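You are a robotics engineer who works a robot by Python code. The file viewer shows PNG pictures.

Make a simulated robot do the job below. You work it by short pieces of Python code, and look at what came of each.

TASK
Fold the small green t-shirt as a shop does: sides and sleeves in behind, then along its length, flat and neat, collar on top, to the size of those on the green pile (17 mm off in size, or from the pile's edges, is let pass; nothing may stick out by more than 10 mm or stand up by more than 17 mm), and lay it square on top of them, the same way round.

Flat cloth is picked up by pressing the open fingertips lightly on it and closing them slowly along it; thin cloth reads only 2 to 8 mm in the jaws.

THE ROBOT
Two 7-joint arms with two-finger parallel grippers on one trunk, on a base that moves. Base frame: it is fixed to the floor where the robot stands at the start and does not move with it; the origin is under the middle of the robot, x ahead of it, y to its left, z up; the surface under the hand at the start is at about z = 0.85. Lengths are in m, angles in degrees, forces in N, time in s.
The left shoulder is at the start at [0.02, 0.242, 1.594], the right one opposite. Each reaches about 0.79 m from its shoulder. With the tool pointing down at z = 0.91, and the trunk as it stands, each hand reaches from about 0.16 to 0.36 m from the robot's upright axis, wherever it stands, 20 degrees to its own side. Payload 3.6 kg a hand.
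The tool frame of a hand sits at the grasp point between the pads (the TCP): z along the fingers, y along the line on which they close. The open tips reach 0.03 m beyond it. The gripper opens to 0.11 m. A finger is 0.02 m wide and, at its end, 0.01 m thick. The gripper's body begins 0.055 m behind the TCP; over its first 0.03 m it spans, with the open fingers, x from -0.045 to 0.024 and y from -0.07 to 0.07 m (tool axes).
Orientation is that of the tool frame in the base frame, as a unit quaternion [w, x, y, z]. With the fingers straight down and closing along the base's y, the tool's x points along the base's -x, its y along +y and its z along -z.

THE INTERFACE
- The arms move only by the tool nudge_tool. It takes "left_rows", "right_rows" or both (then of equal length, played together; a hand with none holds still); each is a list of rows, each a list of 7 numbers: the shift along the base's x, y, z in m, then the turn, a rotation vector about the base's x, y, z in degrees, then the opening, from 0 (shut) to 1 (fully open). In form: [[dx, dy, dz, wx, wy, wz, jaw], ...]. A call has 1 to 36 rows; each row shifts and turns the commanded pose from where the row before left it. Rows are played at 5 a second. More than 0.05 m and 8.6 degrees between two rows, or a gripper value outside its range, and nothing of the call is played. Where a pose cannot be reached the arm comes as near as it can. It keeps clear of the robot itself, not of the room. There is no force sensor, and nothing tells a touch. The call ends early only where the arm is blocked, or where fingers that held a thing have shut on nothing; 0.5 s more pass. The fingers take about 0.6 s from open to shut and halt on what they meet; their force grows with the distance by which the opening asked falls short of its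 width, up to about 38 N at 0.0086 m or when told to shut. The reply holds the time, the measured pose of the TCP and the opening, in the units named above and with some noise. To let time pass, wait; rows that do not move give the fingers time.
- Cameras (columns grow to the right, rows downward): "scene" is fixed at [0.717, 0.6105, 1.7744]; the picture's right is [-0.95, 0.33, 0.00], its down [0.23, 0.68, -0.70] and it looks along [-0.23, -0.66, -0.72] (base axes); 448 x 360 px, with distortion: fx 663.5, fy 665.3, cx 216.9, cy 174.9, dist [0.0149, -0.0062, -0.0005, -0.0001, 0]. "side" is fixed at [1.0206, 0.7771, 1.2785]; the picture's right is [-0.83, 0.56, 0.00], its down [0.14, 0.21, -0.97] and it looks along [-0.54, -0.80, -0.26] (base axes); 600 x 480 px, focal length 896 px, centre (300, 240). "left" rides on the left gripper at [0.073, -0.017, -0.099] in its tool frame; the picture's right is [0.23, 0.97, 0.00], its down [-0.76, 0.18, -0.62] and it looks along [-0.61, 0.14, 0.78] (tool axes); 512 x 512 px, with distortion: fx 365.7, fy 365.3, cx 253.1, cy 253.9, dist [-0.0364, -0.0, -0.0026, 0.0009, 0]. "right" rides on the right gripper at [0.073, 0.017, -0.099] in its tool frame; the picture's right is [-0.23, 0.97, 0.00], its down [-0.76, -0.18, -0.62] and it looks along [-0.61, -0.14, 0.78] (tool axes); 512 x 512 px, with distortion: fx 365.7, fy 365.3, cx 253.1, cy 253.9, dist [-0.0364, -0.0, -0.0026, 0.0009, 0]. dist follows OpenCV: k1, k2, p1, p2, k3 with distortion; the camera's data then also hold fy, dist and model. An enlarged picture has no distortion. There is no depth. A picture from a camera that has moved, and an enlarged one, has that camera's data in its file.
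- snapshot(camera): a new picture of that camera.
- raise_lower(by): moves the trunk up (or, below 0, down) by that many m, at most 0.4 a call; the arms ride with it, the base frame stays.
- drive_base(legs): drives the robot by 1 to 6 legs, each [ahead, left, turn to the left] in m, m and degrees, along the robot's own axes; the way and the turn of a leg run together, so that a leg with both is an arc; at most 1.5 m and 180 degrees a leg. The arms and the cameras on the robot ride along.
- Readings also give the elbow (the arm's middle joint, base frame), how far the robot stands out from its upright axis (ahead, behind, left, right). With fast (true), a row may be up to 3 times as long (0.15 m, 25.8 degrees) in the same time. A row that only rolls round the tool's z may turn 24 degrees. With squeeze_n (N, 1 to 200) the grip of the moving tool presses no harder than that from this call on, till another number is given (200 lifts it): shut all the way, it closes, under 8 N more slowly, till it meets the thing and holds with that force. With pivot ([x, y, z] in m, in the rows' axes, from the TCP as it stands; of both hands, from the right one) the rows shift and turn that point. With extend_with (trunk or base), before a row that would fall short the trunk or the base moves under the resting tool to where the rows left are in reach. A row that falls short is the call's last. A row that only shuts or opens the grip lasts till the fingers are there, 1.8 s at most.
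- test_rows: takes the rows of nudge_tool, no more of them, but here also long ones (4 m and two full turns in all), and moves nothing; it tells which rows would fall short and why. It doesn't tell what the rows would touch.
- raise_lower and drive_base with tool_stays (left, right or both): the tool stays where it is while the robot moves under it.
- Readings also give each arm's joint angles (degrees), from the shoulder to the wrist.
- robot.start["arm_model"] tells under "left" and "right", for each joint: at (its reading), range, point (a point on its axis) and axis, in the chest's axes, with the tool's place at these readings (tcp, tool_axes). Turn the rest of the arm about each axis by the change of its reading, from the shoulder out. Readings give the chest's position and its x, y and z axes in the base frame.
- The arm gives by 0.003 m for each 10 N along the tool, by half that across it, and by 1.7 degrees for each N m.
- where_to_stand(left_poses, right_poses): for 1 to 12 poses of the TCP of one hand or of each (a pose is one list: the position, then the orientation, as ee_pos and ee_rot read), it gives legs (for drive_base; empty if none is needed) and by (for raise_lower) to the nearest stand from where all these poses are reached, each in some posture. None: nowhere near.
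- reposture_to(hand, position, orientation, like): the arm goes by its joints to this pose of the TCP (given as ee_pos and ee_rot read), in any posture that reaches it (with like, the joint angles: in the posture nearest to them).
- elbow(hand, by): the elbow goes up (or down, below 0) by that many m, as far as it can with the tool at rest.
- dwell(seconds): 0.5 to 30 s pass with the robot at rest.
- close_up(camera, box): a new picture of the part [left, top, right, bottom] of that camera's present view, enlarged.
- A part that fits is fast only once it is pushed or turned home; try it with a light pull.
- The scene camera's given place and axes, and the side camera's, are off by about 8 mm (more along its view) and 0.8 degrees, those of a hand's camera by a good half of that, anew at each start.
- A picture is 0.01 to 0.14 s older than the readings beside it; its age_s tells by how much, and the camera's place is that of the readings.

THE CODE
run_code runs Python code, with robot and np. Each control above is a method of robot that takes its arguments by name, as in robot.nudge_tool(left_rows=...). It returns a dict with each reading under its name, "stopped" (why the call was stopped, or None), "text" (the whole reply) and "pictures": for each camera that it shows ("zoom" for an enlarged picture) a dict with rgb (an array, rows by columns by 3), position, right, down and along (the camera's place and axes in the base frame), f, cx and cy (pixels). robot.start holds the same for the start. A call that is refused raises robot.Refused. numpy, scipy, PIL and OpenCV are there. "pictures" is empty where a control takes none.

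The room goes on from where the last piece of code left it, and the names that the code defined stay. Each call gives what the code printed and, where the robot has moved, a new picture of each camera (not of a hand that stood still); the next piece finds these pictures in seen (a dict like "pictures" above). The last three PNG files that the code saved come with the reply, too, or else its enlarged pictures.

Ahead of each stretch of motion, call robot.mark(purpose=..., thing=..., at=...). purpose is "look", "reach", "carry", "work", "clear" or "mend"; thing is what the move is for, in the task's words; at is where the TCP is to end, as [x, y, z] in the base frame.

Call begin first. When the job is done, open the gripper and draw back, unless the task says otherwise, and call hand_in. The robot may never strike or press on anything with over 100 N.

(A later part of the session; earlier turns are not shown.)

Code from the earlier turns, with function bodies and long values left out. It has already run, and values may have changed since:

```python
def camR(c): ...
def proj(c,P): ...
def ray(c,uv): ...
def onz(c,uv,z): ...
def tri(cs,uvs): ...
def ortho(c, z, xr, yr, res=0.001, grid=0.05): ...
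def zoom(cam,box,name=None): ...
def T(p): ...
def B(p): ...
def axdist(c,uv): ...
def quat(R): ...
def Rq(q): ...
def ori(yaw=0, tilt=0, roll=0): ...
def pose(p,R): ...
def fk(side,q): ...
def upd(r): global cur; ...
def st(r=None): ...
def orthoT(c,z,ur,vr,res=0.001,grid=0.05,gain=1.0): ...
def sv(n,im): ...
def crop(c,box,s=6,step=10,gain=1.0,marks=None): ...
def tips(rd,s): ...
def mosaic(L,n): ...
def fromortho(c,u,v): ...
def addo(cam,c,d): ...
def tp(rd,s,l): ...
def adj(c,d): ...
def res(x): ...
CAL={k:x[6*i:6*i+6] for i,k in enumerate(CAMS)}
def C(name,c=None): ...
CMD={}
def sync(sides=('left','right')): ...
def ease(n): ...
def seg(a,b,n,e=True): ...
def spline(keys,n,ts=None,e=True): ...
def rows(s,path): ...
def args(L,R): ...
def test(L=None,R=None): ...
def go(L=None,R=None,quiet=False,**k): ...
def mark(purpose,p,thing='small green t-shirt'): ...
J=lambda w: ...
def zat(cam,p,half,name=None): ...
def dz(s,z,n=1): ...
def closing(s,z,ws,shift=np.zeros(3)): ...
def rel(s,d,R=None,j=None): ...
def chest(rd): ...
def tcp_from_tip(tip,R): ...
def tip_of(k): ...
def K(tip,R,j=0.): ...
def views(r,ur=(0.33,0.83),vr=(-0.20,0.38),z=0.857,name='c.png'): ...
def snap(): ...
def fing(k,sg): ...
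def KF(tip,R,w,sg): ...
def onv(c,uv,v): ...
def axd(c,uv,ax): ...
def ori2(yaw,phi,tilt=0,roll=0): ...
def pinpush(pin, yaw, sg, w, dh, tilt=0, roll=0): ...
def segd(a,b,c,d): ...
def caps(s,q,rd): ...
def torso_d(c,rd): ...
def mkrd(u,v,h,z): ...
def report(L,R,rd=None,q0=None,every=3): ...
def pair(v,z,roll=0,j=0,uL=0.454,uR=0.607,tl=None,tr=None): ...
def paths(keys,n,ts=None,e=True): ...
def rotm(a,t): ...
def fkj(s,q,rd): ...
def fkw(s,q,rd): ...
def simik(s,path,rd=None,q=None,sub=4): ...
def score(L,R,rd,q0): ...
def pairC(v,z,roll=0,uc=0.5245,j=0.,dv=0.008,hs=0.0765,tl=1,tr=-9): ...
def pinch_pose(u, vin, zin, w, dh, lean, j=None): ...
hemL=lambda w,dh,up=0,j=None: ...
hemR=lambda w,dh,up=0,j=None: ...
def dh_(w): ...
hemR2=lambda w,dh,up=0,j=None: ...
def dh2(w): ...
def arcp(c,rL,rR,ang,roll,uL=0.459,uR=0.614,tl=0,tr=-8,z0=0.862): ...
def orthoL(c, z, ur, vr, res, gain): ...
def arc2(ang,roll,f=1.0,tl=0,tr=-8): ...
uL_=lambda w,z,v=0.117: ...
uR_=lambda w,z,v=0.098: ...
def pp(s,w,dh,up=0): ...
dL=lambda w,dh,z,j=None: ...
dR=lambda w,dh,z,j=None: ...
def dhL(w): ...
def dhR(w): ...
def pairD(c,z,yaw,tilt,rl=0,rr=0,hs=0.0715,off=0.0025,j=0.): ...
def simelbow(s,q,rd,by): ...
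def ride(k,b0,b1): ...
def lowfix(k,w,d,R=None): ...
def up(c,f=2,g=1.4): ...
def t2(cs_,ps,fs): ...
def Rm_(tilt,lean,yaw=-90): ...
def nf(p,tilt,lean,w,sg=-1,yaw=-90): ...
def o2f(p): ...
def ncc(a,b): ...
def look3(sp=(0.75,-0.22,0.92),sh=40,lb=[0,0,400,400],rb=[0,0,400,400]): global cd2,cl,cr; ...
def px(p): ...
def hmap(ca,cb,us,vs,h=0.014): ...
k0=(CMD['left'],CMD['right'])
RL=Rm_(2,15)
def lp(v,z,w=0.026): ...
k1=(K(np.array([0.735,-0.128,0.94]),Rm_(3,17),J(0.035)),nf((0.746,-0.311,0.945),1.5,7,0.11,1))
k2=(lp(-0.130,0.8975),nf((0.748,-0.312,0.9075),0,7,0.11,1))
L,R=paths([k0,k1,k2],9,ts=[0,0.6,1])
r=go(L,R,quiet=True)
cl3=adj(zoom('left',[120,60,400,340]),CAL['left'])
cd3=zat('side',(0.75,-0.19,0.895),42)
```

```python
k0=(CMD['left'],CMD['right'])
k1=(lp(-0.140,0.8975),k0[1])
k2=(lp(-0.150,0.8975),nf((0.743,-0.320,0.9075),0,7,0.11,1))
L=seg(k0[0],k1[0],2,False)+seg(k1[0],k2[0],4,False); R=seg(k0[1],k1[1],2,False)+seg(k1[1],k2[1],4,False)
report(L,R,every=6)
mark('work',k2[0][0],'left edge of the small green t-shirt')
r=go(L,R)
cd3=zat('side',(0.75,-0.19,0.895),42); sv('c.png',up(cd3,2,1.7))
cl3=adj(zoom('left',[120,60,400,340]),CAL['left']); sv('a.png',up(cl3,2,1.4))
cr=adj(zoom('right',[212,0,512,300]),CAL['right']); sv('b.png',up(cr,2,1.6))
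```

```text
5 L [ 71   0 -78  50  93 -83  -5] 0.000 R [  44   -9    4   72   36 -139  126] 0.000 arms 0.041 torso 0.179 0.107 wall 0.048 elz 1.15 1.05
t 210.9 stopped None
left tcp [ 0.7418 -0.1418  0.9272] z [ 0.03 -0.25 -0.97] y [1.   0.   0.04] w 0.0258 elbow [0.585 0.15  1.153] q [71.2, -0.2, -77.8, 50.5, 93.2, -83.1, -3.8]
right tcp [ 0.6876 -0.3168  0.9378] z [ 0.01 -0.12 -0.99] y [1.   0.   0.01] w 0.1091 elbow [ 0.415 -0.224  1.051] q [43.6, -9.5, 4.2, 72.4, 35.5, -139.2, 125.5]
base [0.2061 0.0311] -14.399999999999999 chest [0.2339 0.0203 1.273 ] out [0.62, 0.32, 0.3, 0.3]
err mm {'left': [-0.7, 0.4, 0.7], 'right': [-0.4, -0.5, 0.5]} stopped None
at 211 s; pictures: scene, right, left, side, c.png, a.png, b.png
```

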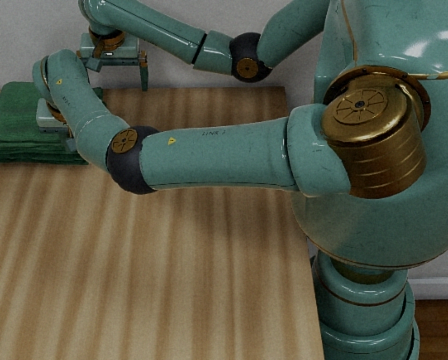

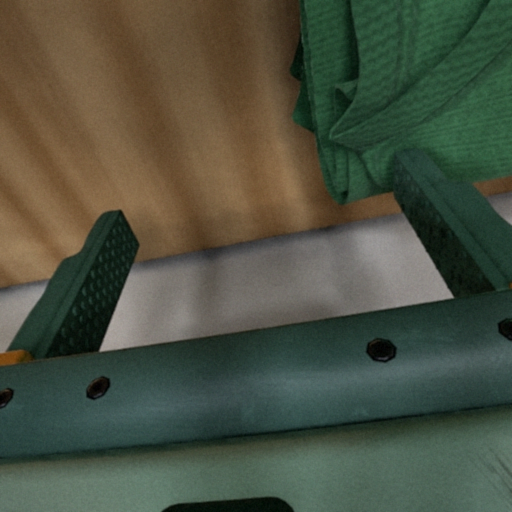

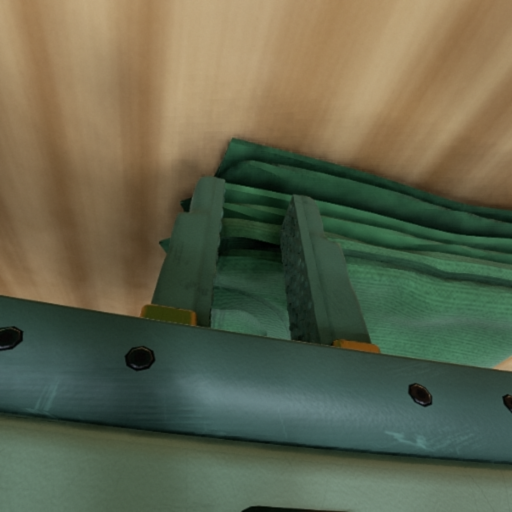

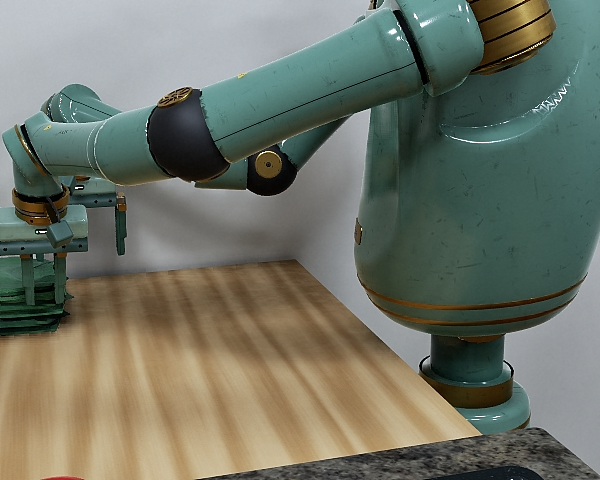

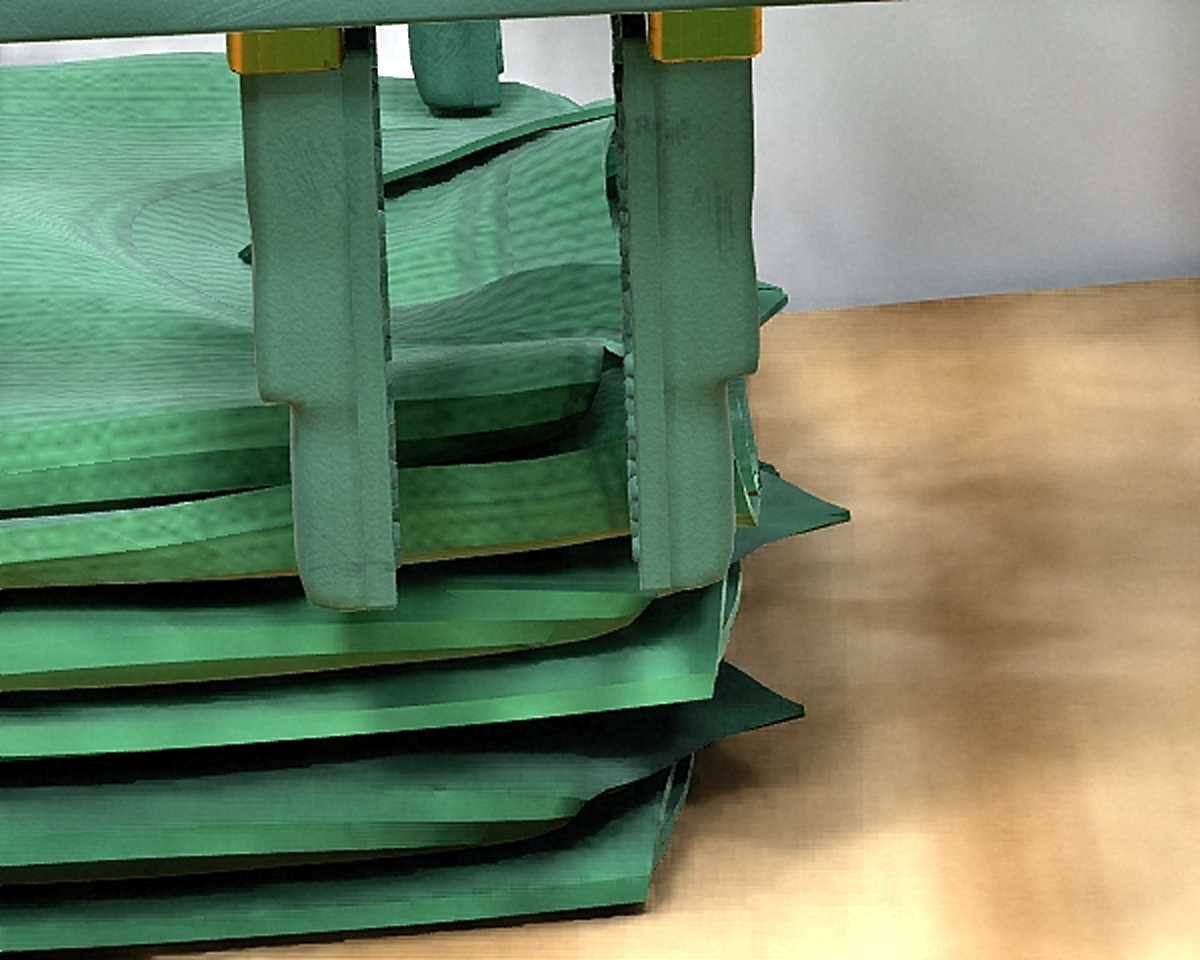

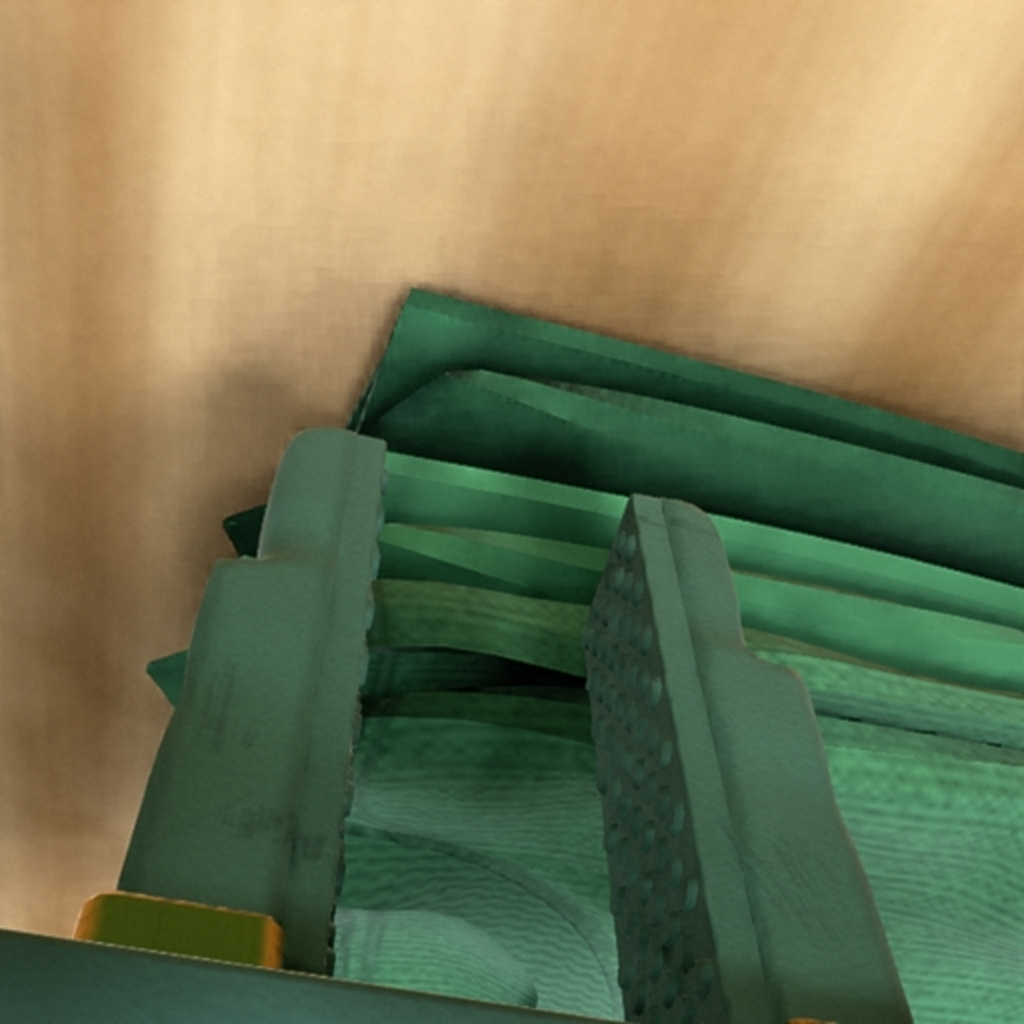

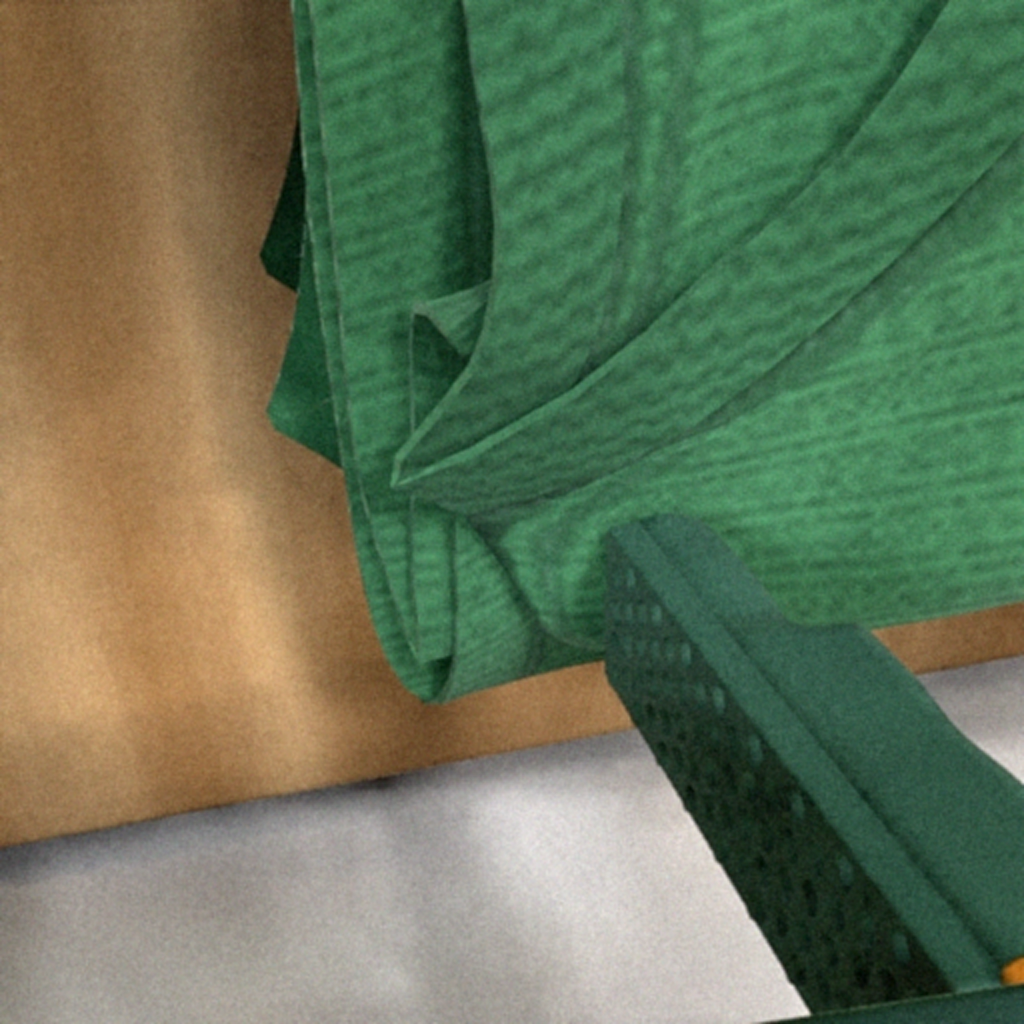

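```python
print('R rib',T(np.ravel(onz(cr,np.array([(393,486)])/2,0.912))).round(4),'R hem',T(np.ravel(onz(cr,np.array([(432,703)])/2,0.903))).round(4),'pile tip',T(np.ravel(onz(cr,np.array([(267,413)])/2,0.8814))).round(4))
k0=(CMD['left'],CMD['right'])
k1=(lp(-0.150,0.898),nf((0.743,-0.320,0.9035),0,7,0.11,1))
k2=(lp(-0.1565,0.8985),nf((0.741,-0.3265,0.9035),0,7,0.11,1))
L=seg(k0[0],k1[0],1,False)+seg(k1[0],k2[0],3,False); R=seg(k0[1],k1[1],1,False)+seg(k1[1],k2[1],3,False)
report(L,R,every=6)
mark('work',k2[0][0],'left edge of the small green t-shirt')
r=go(L,R,quiet=True)
cd3=zat('side',(0.75,-0.19,0.895),42); sv('c.png',up(cd3,2,1.7))
cl3=adj(zoom('left',[120,60,400,340]),CAL['left']); sv('a.png',up(cl3,2,1.4))
cr=adj(zoom('right',[212,0,512,300]),CAL['right']); sv('b.png',up(cr,2,1.6))
```

```text
R rib [ 0.7192 -0.2966  0.912 ] R hem [ 0.723  -0.3337  0.903 ] pile tip [ 0.7088 -0.3006  0.8814]
3 L [ 71  -2 -77  48  93 -82  -5] 0.000 R [  44   -9    4   71   36 -138  125] 0.000 arms 0.039 torso 0.174 0.109 wall 0.041 elz 1.15 1.05
err mm {'left': [-0.8, -0.1, 0.7], 'right': [-0.5, -0.5, 0.3]} stopped None
at 212 s; pictures: scene, right, left, side, c.png, a.png, b.png
```

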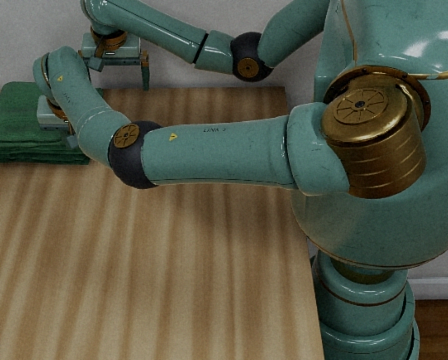

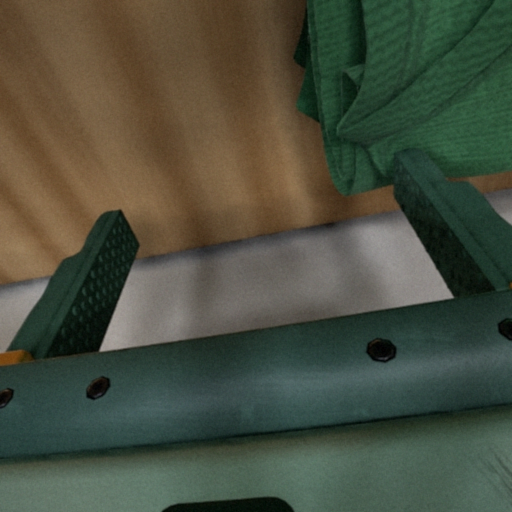

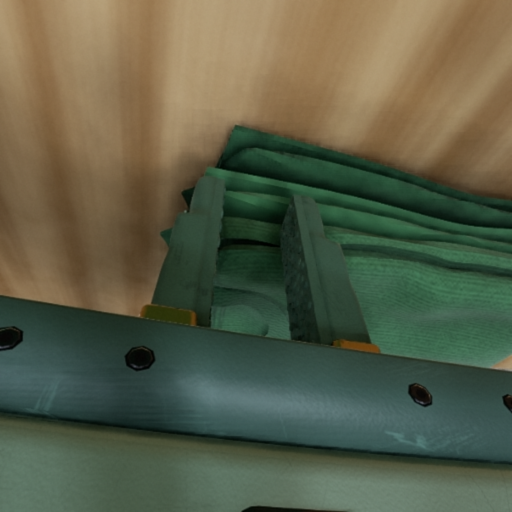

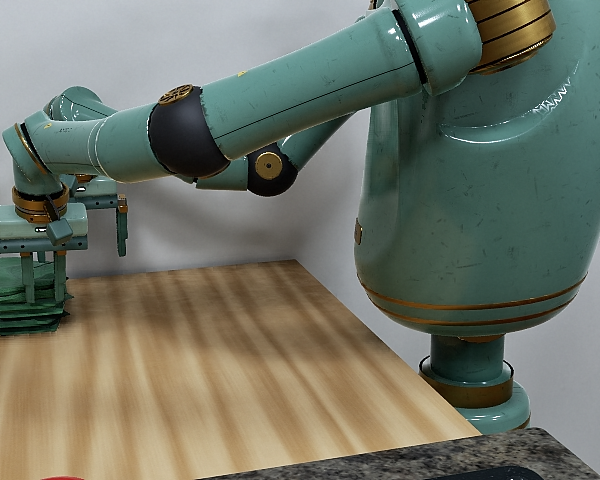

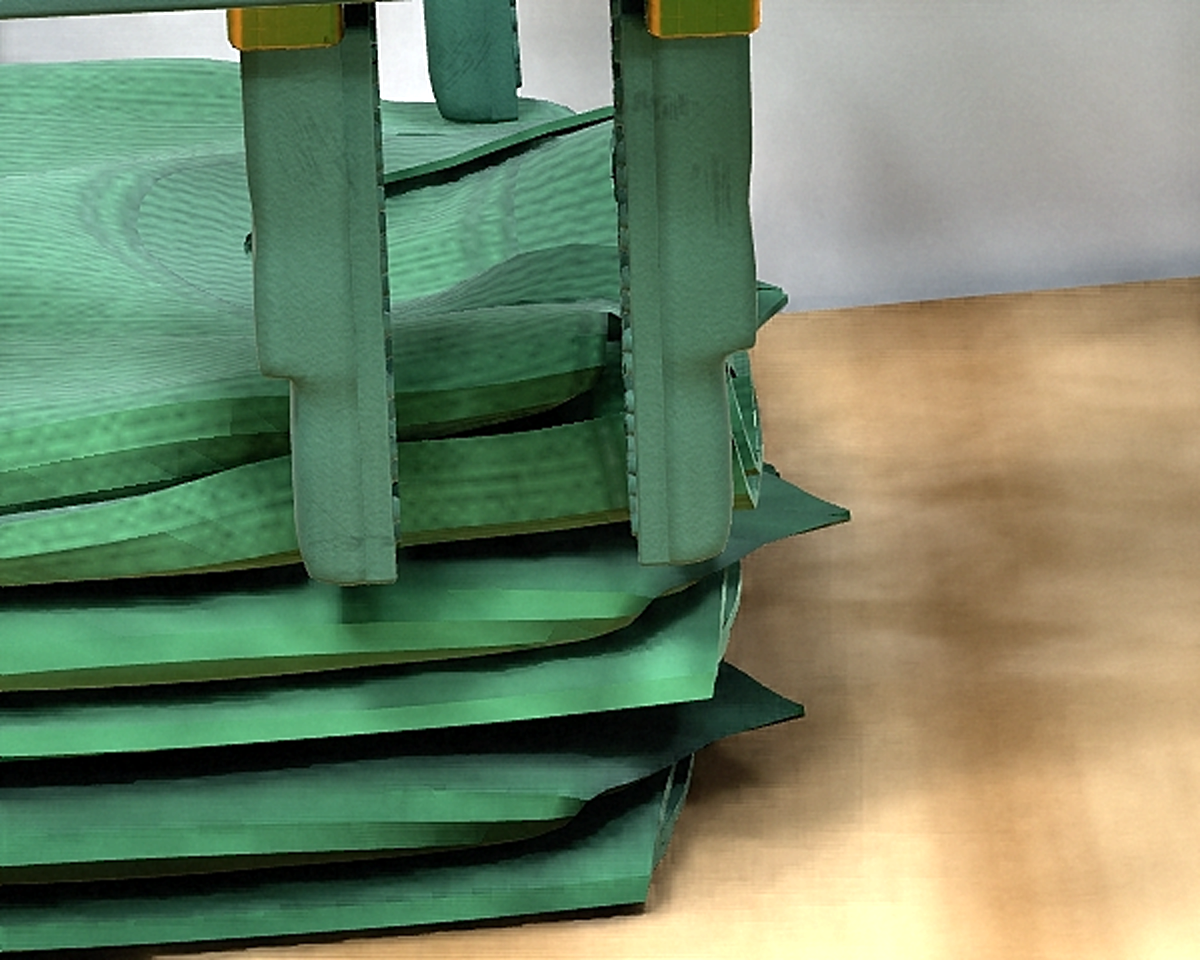

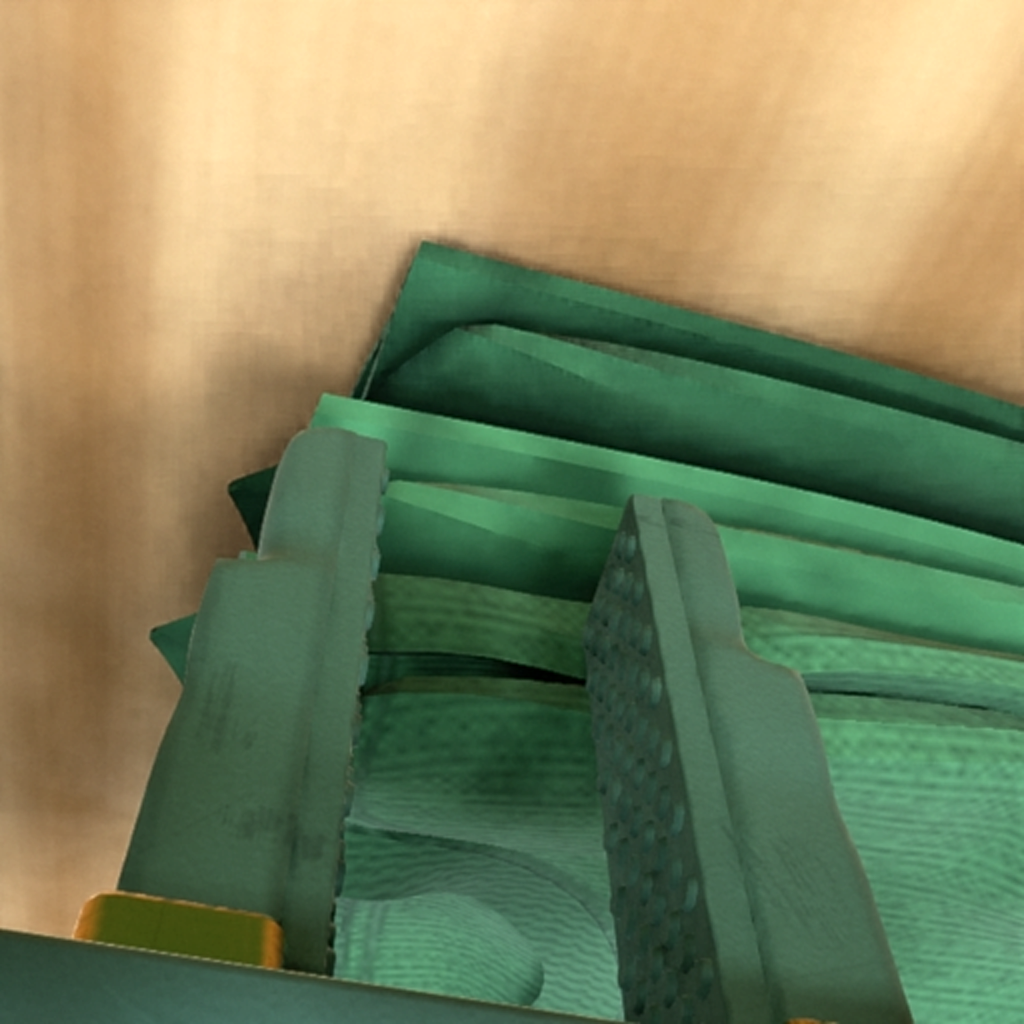

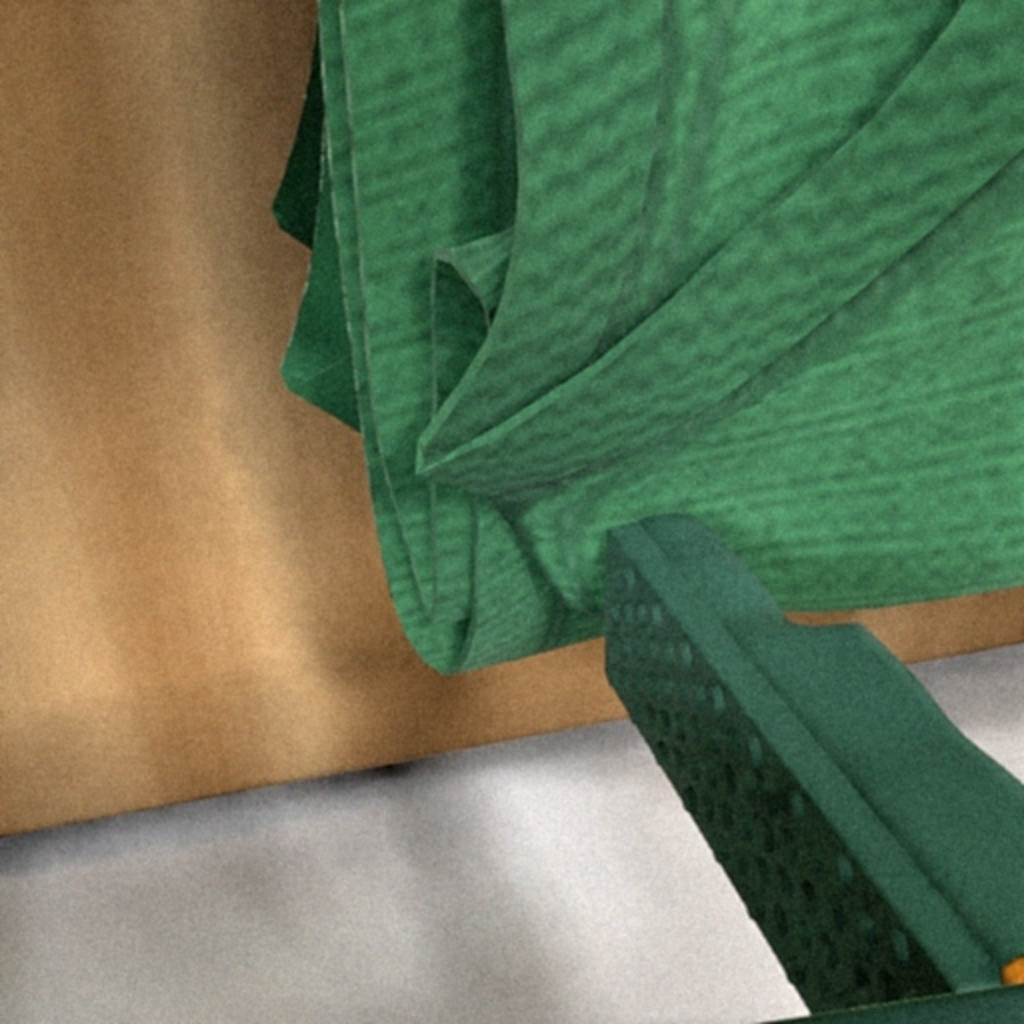

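```python
k0=(CMD['left'],CMD['right'])
k1=(lp(-0.141,0.903),nf((0.741,-0.326,0.922),0,7,0.11,1))
k2=(K(np.array([0.728,-0.120,0.945]),Rm_(4,17),J(0.06)),nf((0.738,-0.320,0.955),2,7,0.11,1))
k3=(K(np.array([0.655,-0.095,1.02]),Rm_(14,18),1.0),K(np.array([0.665,-0.285,1.02]),Rm_(8,8),1.0))
L,R=paths([k0,k1,k2,k3],12,ts=[0,0.22,0.48,1])
report(L,R,every=2)
print([tip_of(k).round(3).tolist() for k in L]); print([round(k[2],2) for k in L]); print([fing(k,1).round(3).tolist() for k in R])
print(robot.test_rows(**args(L,R))['text'][:400])
```

```text
1 L [ 71   0 -78  51  93 -83  -4] 0.000 R [  44  -10    5   72   36 -141  125] 0.000 arms 0.050 torso 0.181 0.108 wall 0.042 elz 1.15 1.05
3 L [ 71   5 -78  59  93 -84  -1] 0.000 R [  45  -11    7   75   36 -145  126] 0.000 arms 0.065 torso 0.195 0.104 wall 0.043 elz 1.15 1.06
5 L [ 73  12 -78  74  94 -87   9] 0.000 R [  45  -15   10   80   36 -150  127] 0.000 arms 0.073 torso 0.220 0.095 wall 0.049 elz 1.16 1.06
7 L [ 75  17 -79  88  92 -90  19] 0.000 R [  45  -19   12   87   35 -155  128] 0.000 arms 0.073 torso 0.224 0.081 wall 0.059 elz 1.18 1.06
9 L [ 78  20 -81  99  91 -93  28] 0.000 R [  45  -23   12   92   34 -159  129] 0.000 arms 0.067 torso 0.208 0.067 wall 0.073 elz 1.19 1.07
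11 L [ 80  21 -82 107  90 -96  35] 0.000 R [  45  -23   12   96   36 -164  132] 0.019 arms 0.075 torso 0.186 0.065 wall 0.067 elz 1.20 1.07
[[0.744, -0.153, 0.899], [0.744, -0.148, 0.9], [0.744, -0.142, 0.902], [0.742, -0.135, 0.911], [0.735, -0.126, 0.93], [0.726, -0.119, 0.948], [0.717, -0.112, 0.964], [0.704, -0.107, 0.978], [0.691, -0.102, 0.992], [0.677, -0.099, 1.004], [0.665, -0.096, 1.013], [0.655, -0.095, 1.02]]
[0.24, 0.24, 0.24, 0.28, 0.43, 0.57, 0.67, 0.76, 0.85, 0.91, 0.96, 1.0]
[[0.741, -0.326, 0.907], [0.741, -0.326, 0.913], [0.741, -0.326, 0.92], [0.741, -0.325, 0.931], [0.739, -0.323, 0.944], [0.738, -0.319, 0.958], [0.735, -0.315, 0.972], [0.732, -0.309, 0.986], [0.729, -0.303, 0.999], [0.725, -0.296, 1.01], [0.722, -0.29, 1.02], [0.719, -0.285, 1.028]]
right hand would fall short: row 10, 11, 12 (row 10: the arm would meet the robot's body; short by 0.012 m and 1.0 degrees; another posture of the arm reaches the last pose; with extend_with the robot looks for a place from which the rows are in reach)
at 212 s; pictures: scene, side
```

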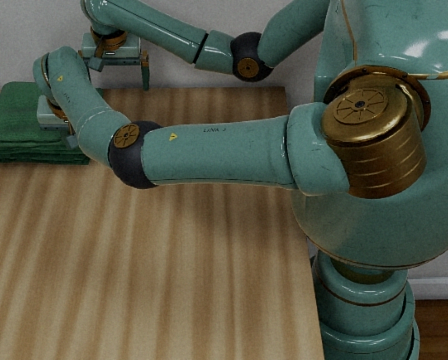

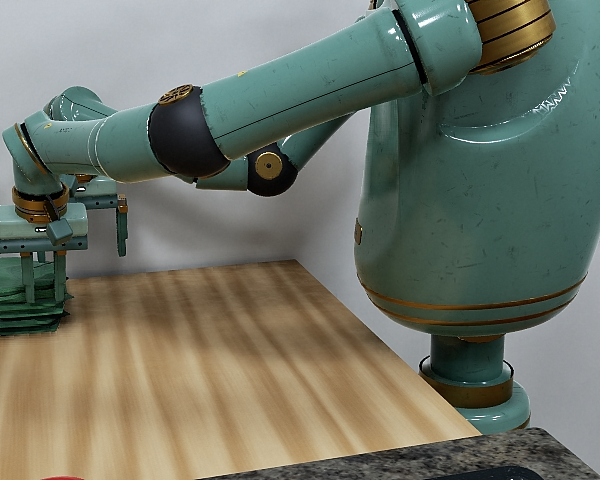

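```python
k3=(K(np.array([0.655,-0.095,1.02]),Rm_(14,18),1.0),K(np.array([0.70,-0.30,1.02]),Rm_(10,7),1.0))
L,R=paths([k0,k1,k2,k3],12,ts=[0,0.22,0.48,1])
report(L,R,every=4)
t=robot.test_rows(**args(L,R))['text']; print(t[:400])
if t.startswith('every row'):
    mark('clear',k3[0][0])
    r=go(L,R,squeeze_n=200)
    cd3=zat('side',(0.75,-0.22,0.895),45); sv('c.png',up(cd3,2,1.7))
    cl3=adj(zoom('left',[212,20,512,320]),CAL['left']); sv('a.png',up(cl3,2,1.4))
    cs=zat('scene',(0.81,-0.25,0.9),50); sv('b.png',up(cs,2.5,1.8))
```

```text
3 L [ 71   5 -78  59  93 -84  -1] 0.000 R [  45  -11    7   75   36 -145  126] 0.000 arms 0.065 torso 0.195 0.104 wall 0.043 elz 1.15 1.06
7 L [ 75  17 -79  88  92 -90  19] 0.000 R [  46  -17   11   85   36 -153  128] 0.000 arms 0.078 torso 0.224 0.090 wall 0.055 elz 1.18 1.07
11 L [ 80  21 -82 107  90 -96  35] 0.000 R [  49  -20   11   88   35 -155  129] 0.000 arms 0.077 torso 0.186 0.088 wall 0.068 elz 1.20 1.08
every row is in reach
t 214.9 stopped None
left tcp [ 0.6472 -0.0861  1.0481] z [ 0.23 -0.3  -0.92] y [ 0.97 -0.    0.24] w 0.1098 elbow [0.618 0.26  1.205] q [81.4, 21.2, -83.7, 106.8, 90.9, -94.8, 35.8]
right tcp [ 0.6944 -0.2966  1.0505] z [ 0.17 -0.12 -0.98] y [0.98 0.   0.17] w 0.1091 elbow [ 0.437 -0.175  1.08 ] q [48.9, -20.3, 11.5, 88.2, 35.5, -155.2, 128.7]
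base [0.2061 0.0311] -14.399999999999999 chest [0.2339 0.0203 1.2728] out [0.62, 0.32, 0.39, 0.31]
err mm {'left': [-0.9, -0.4, 0.4], 'right': [-0.4, -0.3, 1.2]} stopped None
at 215 s; pictures: scene, right, left, side, c.png, a.png, b.png
```

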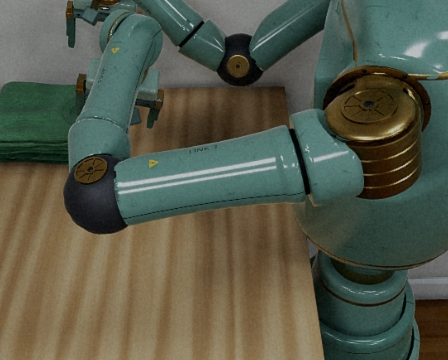

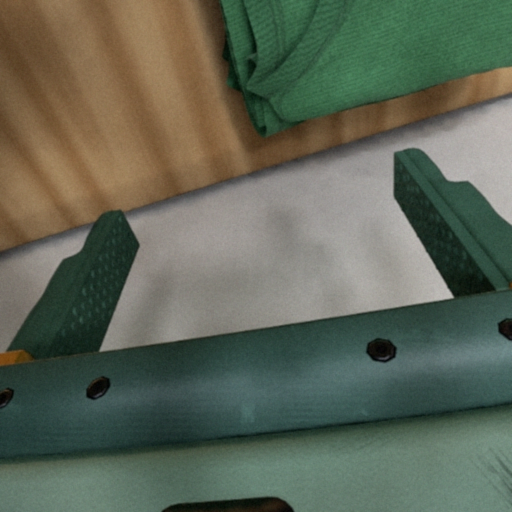

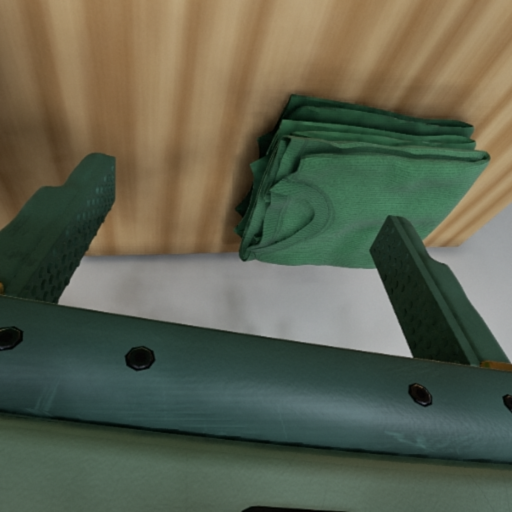

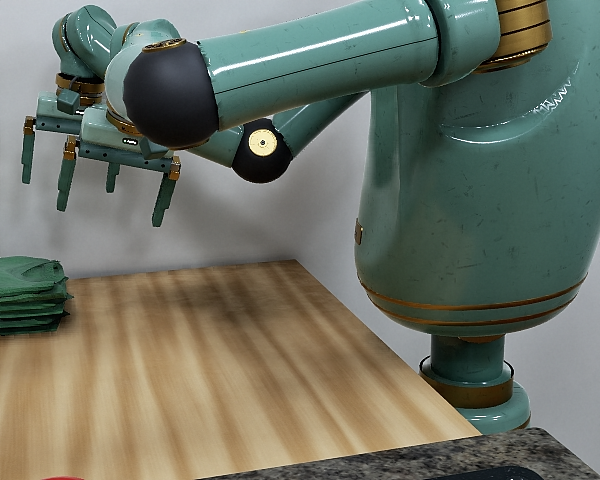

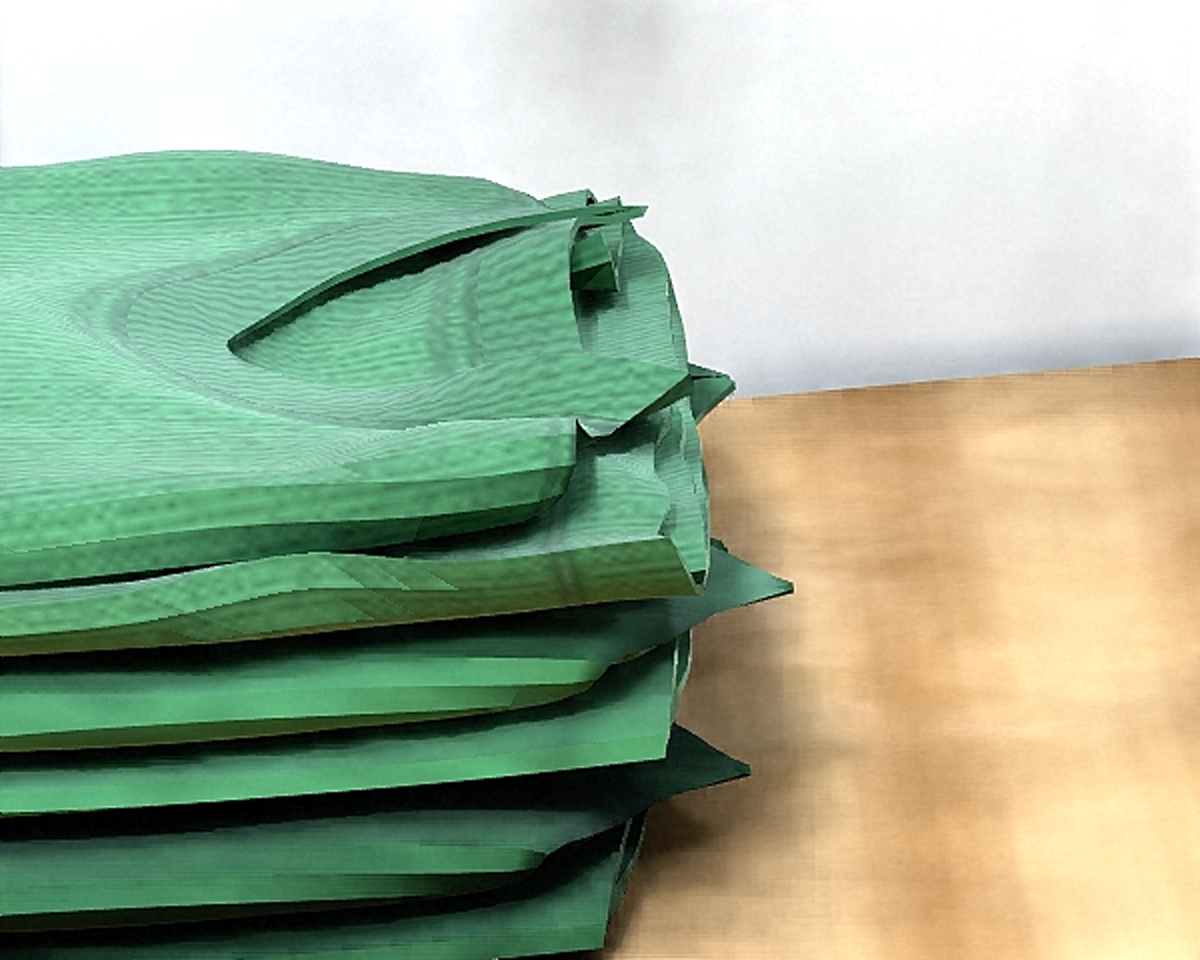

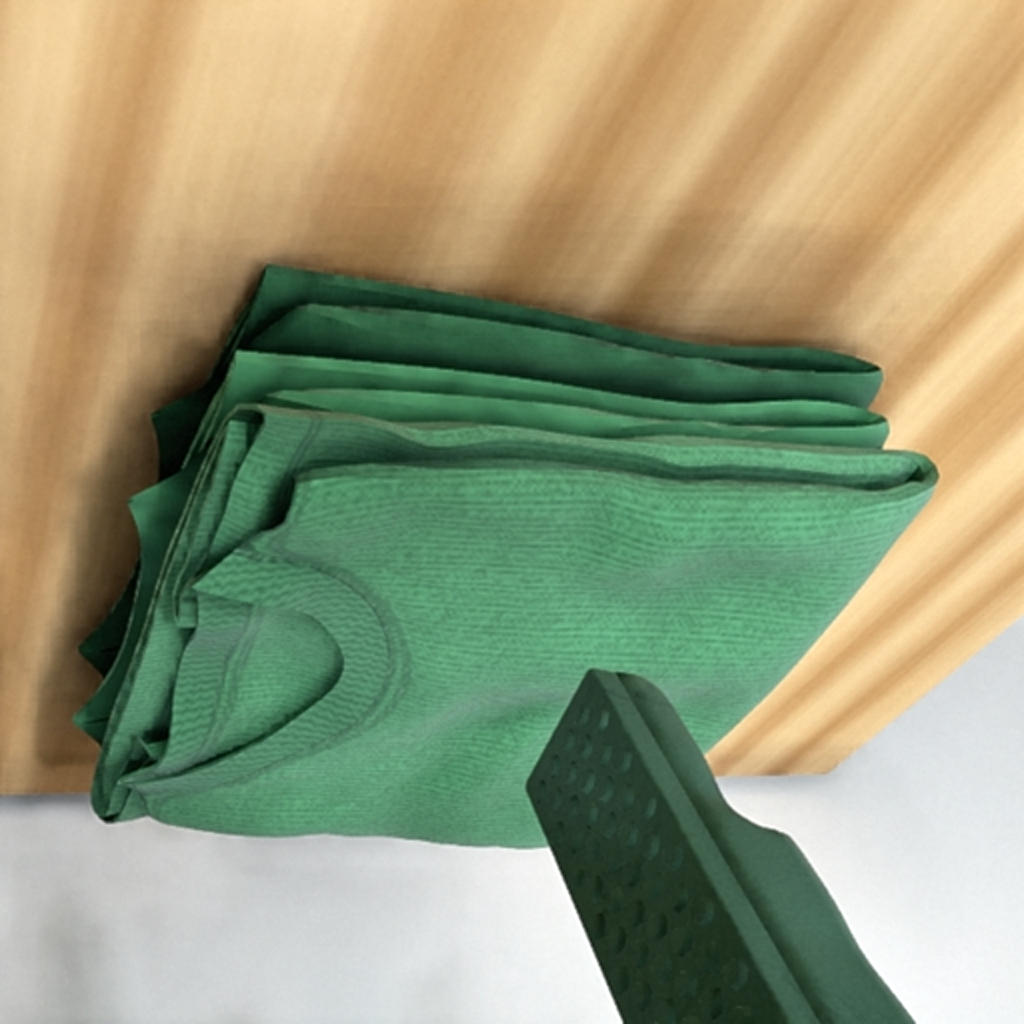

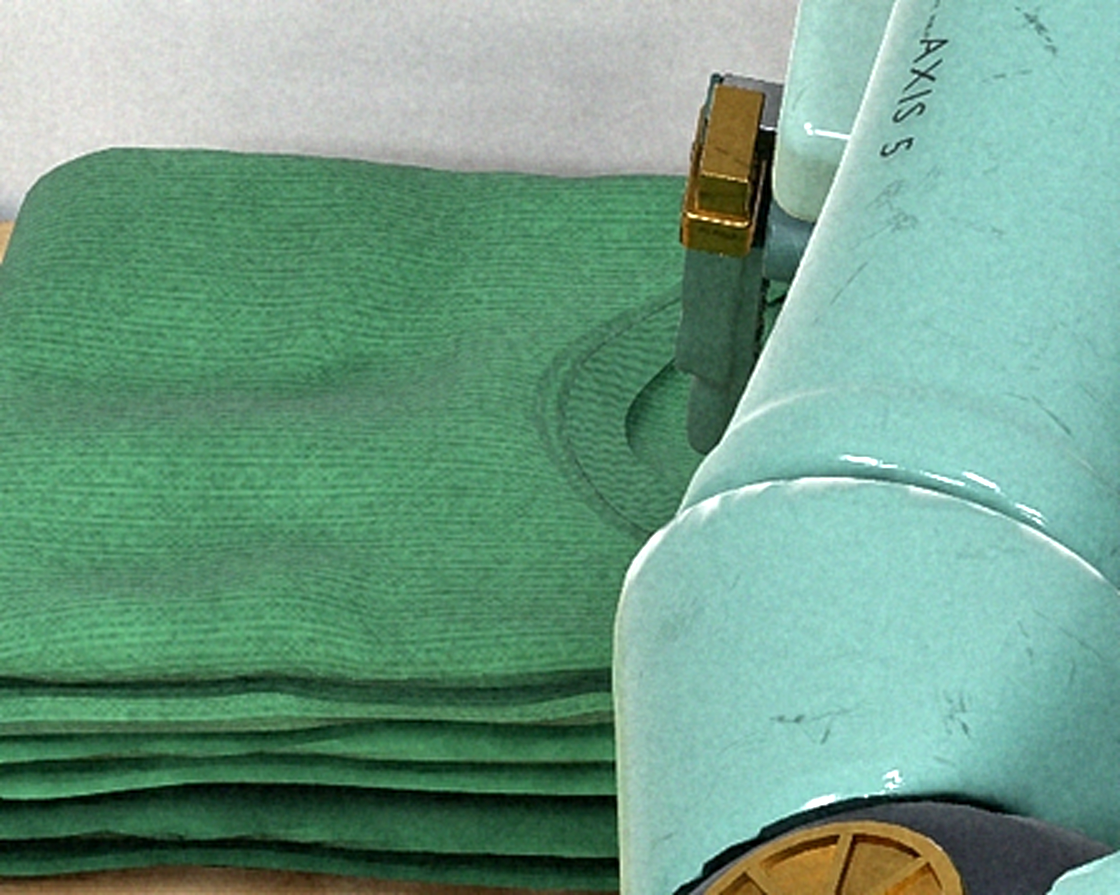

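```python
cl4=adj(zoom('left',[230,85,340,195]),CAL['left']); sv('a.png',up(cl4,2,1.4))
cr4=adj(zoom('right',[200,0,512,312]),CAL['right'])
print('pile hem corner',t2([cl3,cd3],[(237,351),(665,757)],[2,2]))
print('hem corner',t2([cl3,cd3],[(240,406),(696,594)],[2,2]))
print('hem corner top',t2([cl3,cd3],[(262,412),(669,538)],[2,2]))
print('shoulder',t2([cl3,cd3],[(297,478),(574,464)],[2,2]))
print('L rib',t2([cl3,cd3],[(192,587),(688,378)],[2,2]))
print('R rib',t2([cl3,cd3],[(118,780),(647,208)],[2,2]))
print('R hem',t2([cl3,cd3],[(112,822),(588,191)],[2,2]))
print('pile tip',t2([cl3,cd3],[(129,498),(793,588)],[2,2]))
for z in (0.9,0.905): print(z,T(np.ravel(onz(cl3,np.array([(938,472)])/2,z))).round(4))
print('pile fold',T(np.ravel(onz(cl3,np.array([(886,424)])/2,0.877))).round(4),'bottom',T(np.ravel(onz(cl3,np.array([(882,374)])/2,0.857))).round(4))
sv('b.png',orthoL(cr4,0.905,(0.69,0.95),(-0.38,-0.2),0.00028,1.6))
sv('c.png',orthoL(cl3,0.910,(0.69,0.95),(-0.38,-0.12),0.00028,1.4))
```

```text
pile hem corner (array([ 0.7237, -0.1583,  0.8748]), array([0.0015, 0.0015]))
hem corner (array([ 0.7186, -0.1567,  0.8967]), array([0.0012, 0.0012]))
hem corner top (array([ 0.7207, -0.1514,  0.9056]), array([0.002, 0.002]))
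shoulder (array([ 0.7316, -0.1638,  0.9126]), array([0.0019, 0.0019]))
L rib (array([ 0.7164, -0.2024,  0.9114]), array([0.0017, 0.0017]))
R rib (array([ 0.7183, -0.2974,  0.9079]), array([0.0024, 0.0024]))
R hem (array([ 0.7258, -0.3361,  0.9003]), array([0.0025, 0.0025]))
pile tip (array([ 0.705 , -0.2007,  0.8819]), array([0.0019, 0.0019]))
0.9 [ 0.9273 -0.1609  0.9   ]
0.905 [ 0.9198 -0.1567  0.905 ]
pile fold [ 0.9258 -0.1638  0.877 ] bottom [ 0.9347 -0.1615  0.857 ]
at 215 s; pictures: a.png, b.png, c.png
```

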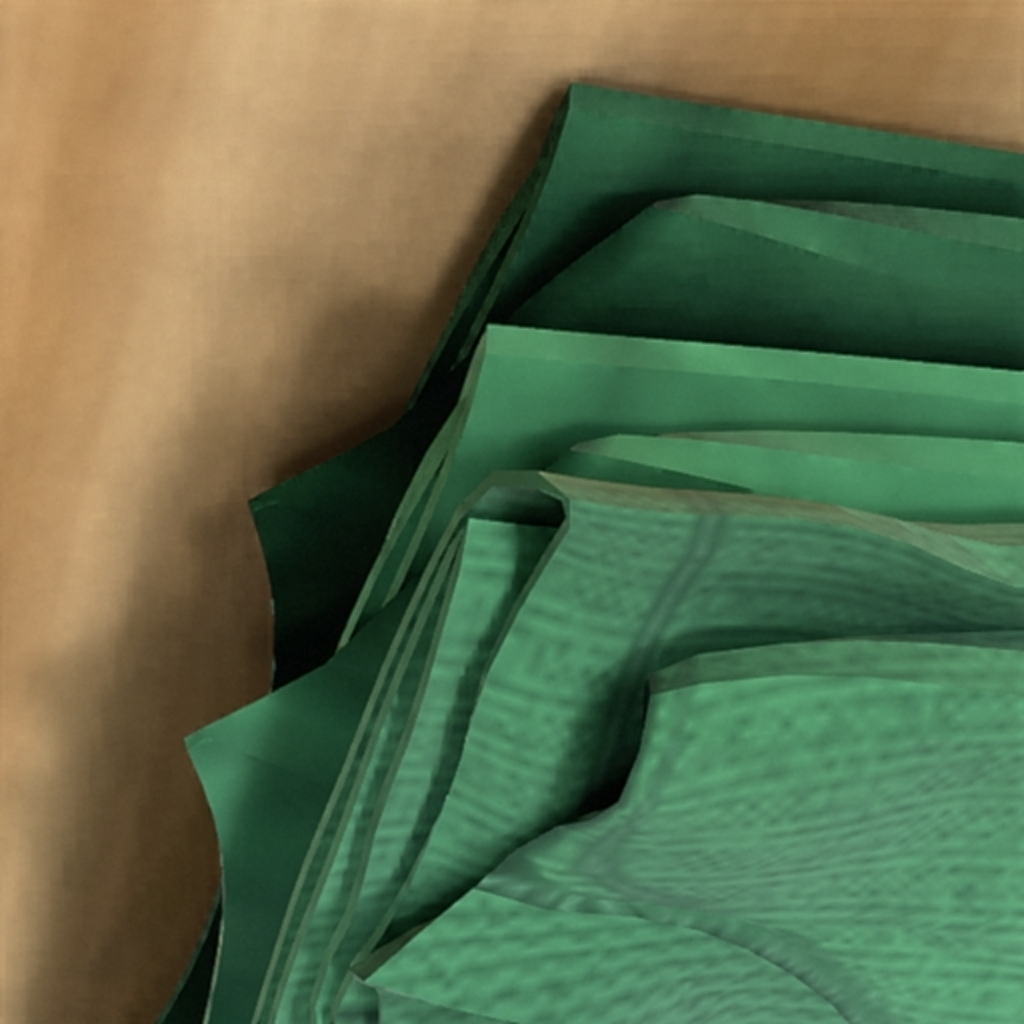

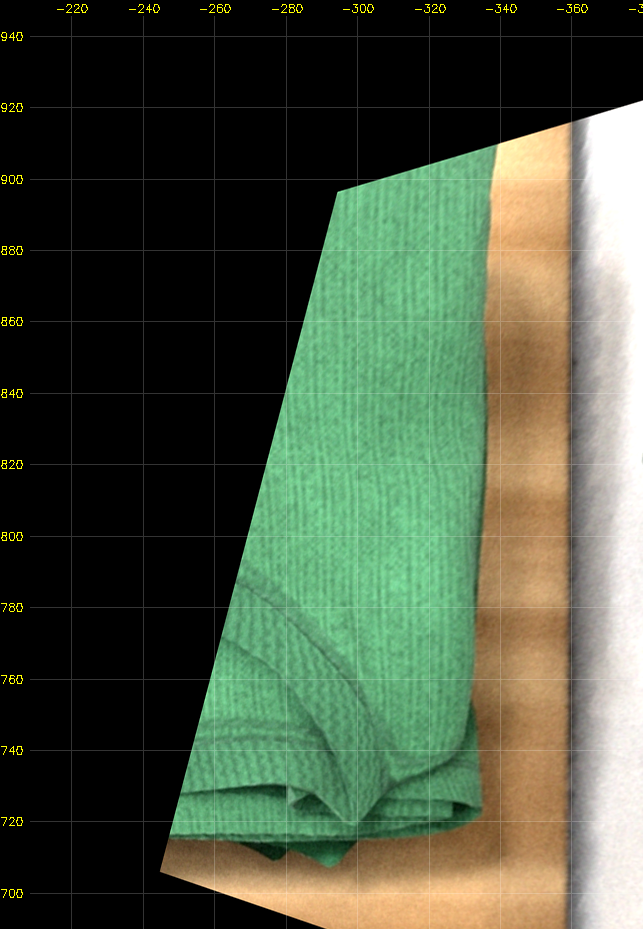

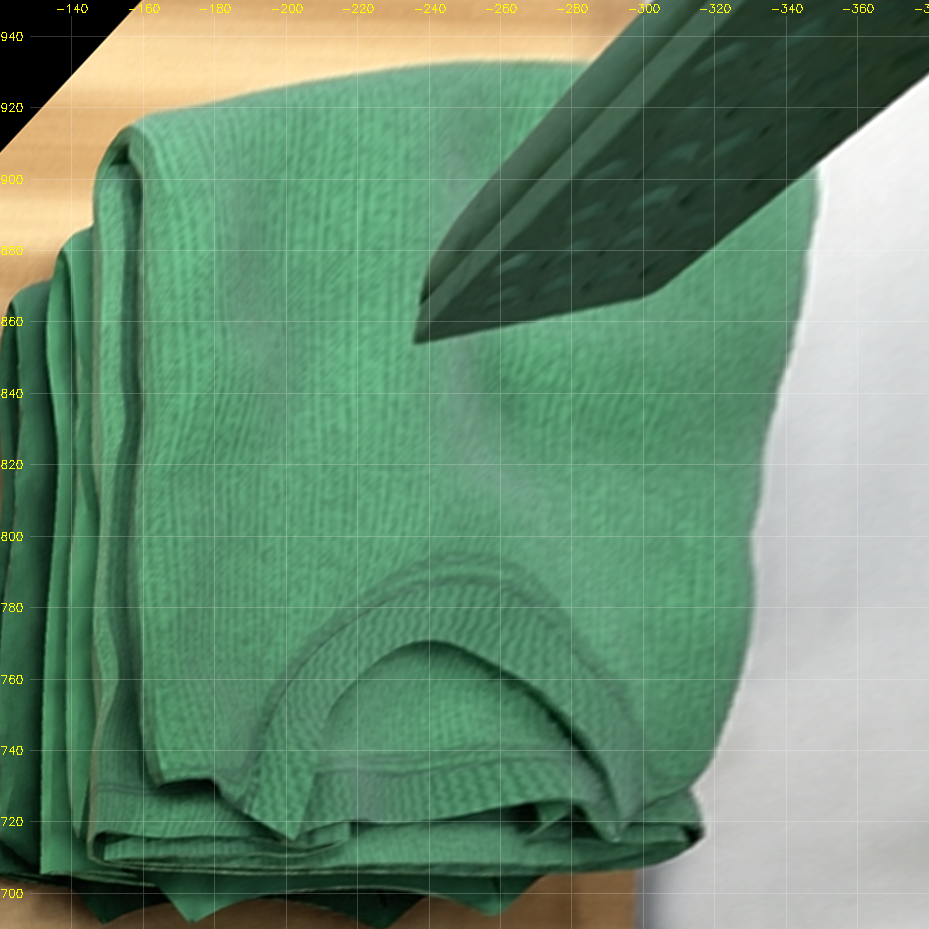

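Request:
hand_in()

```text
Handed in.
```

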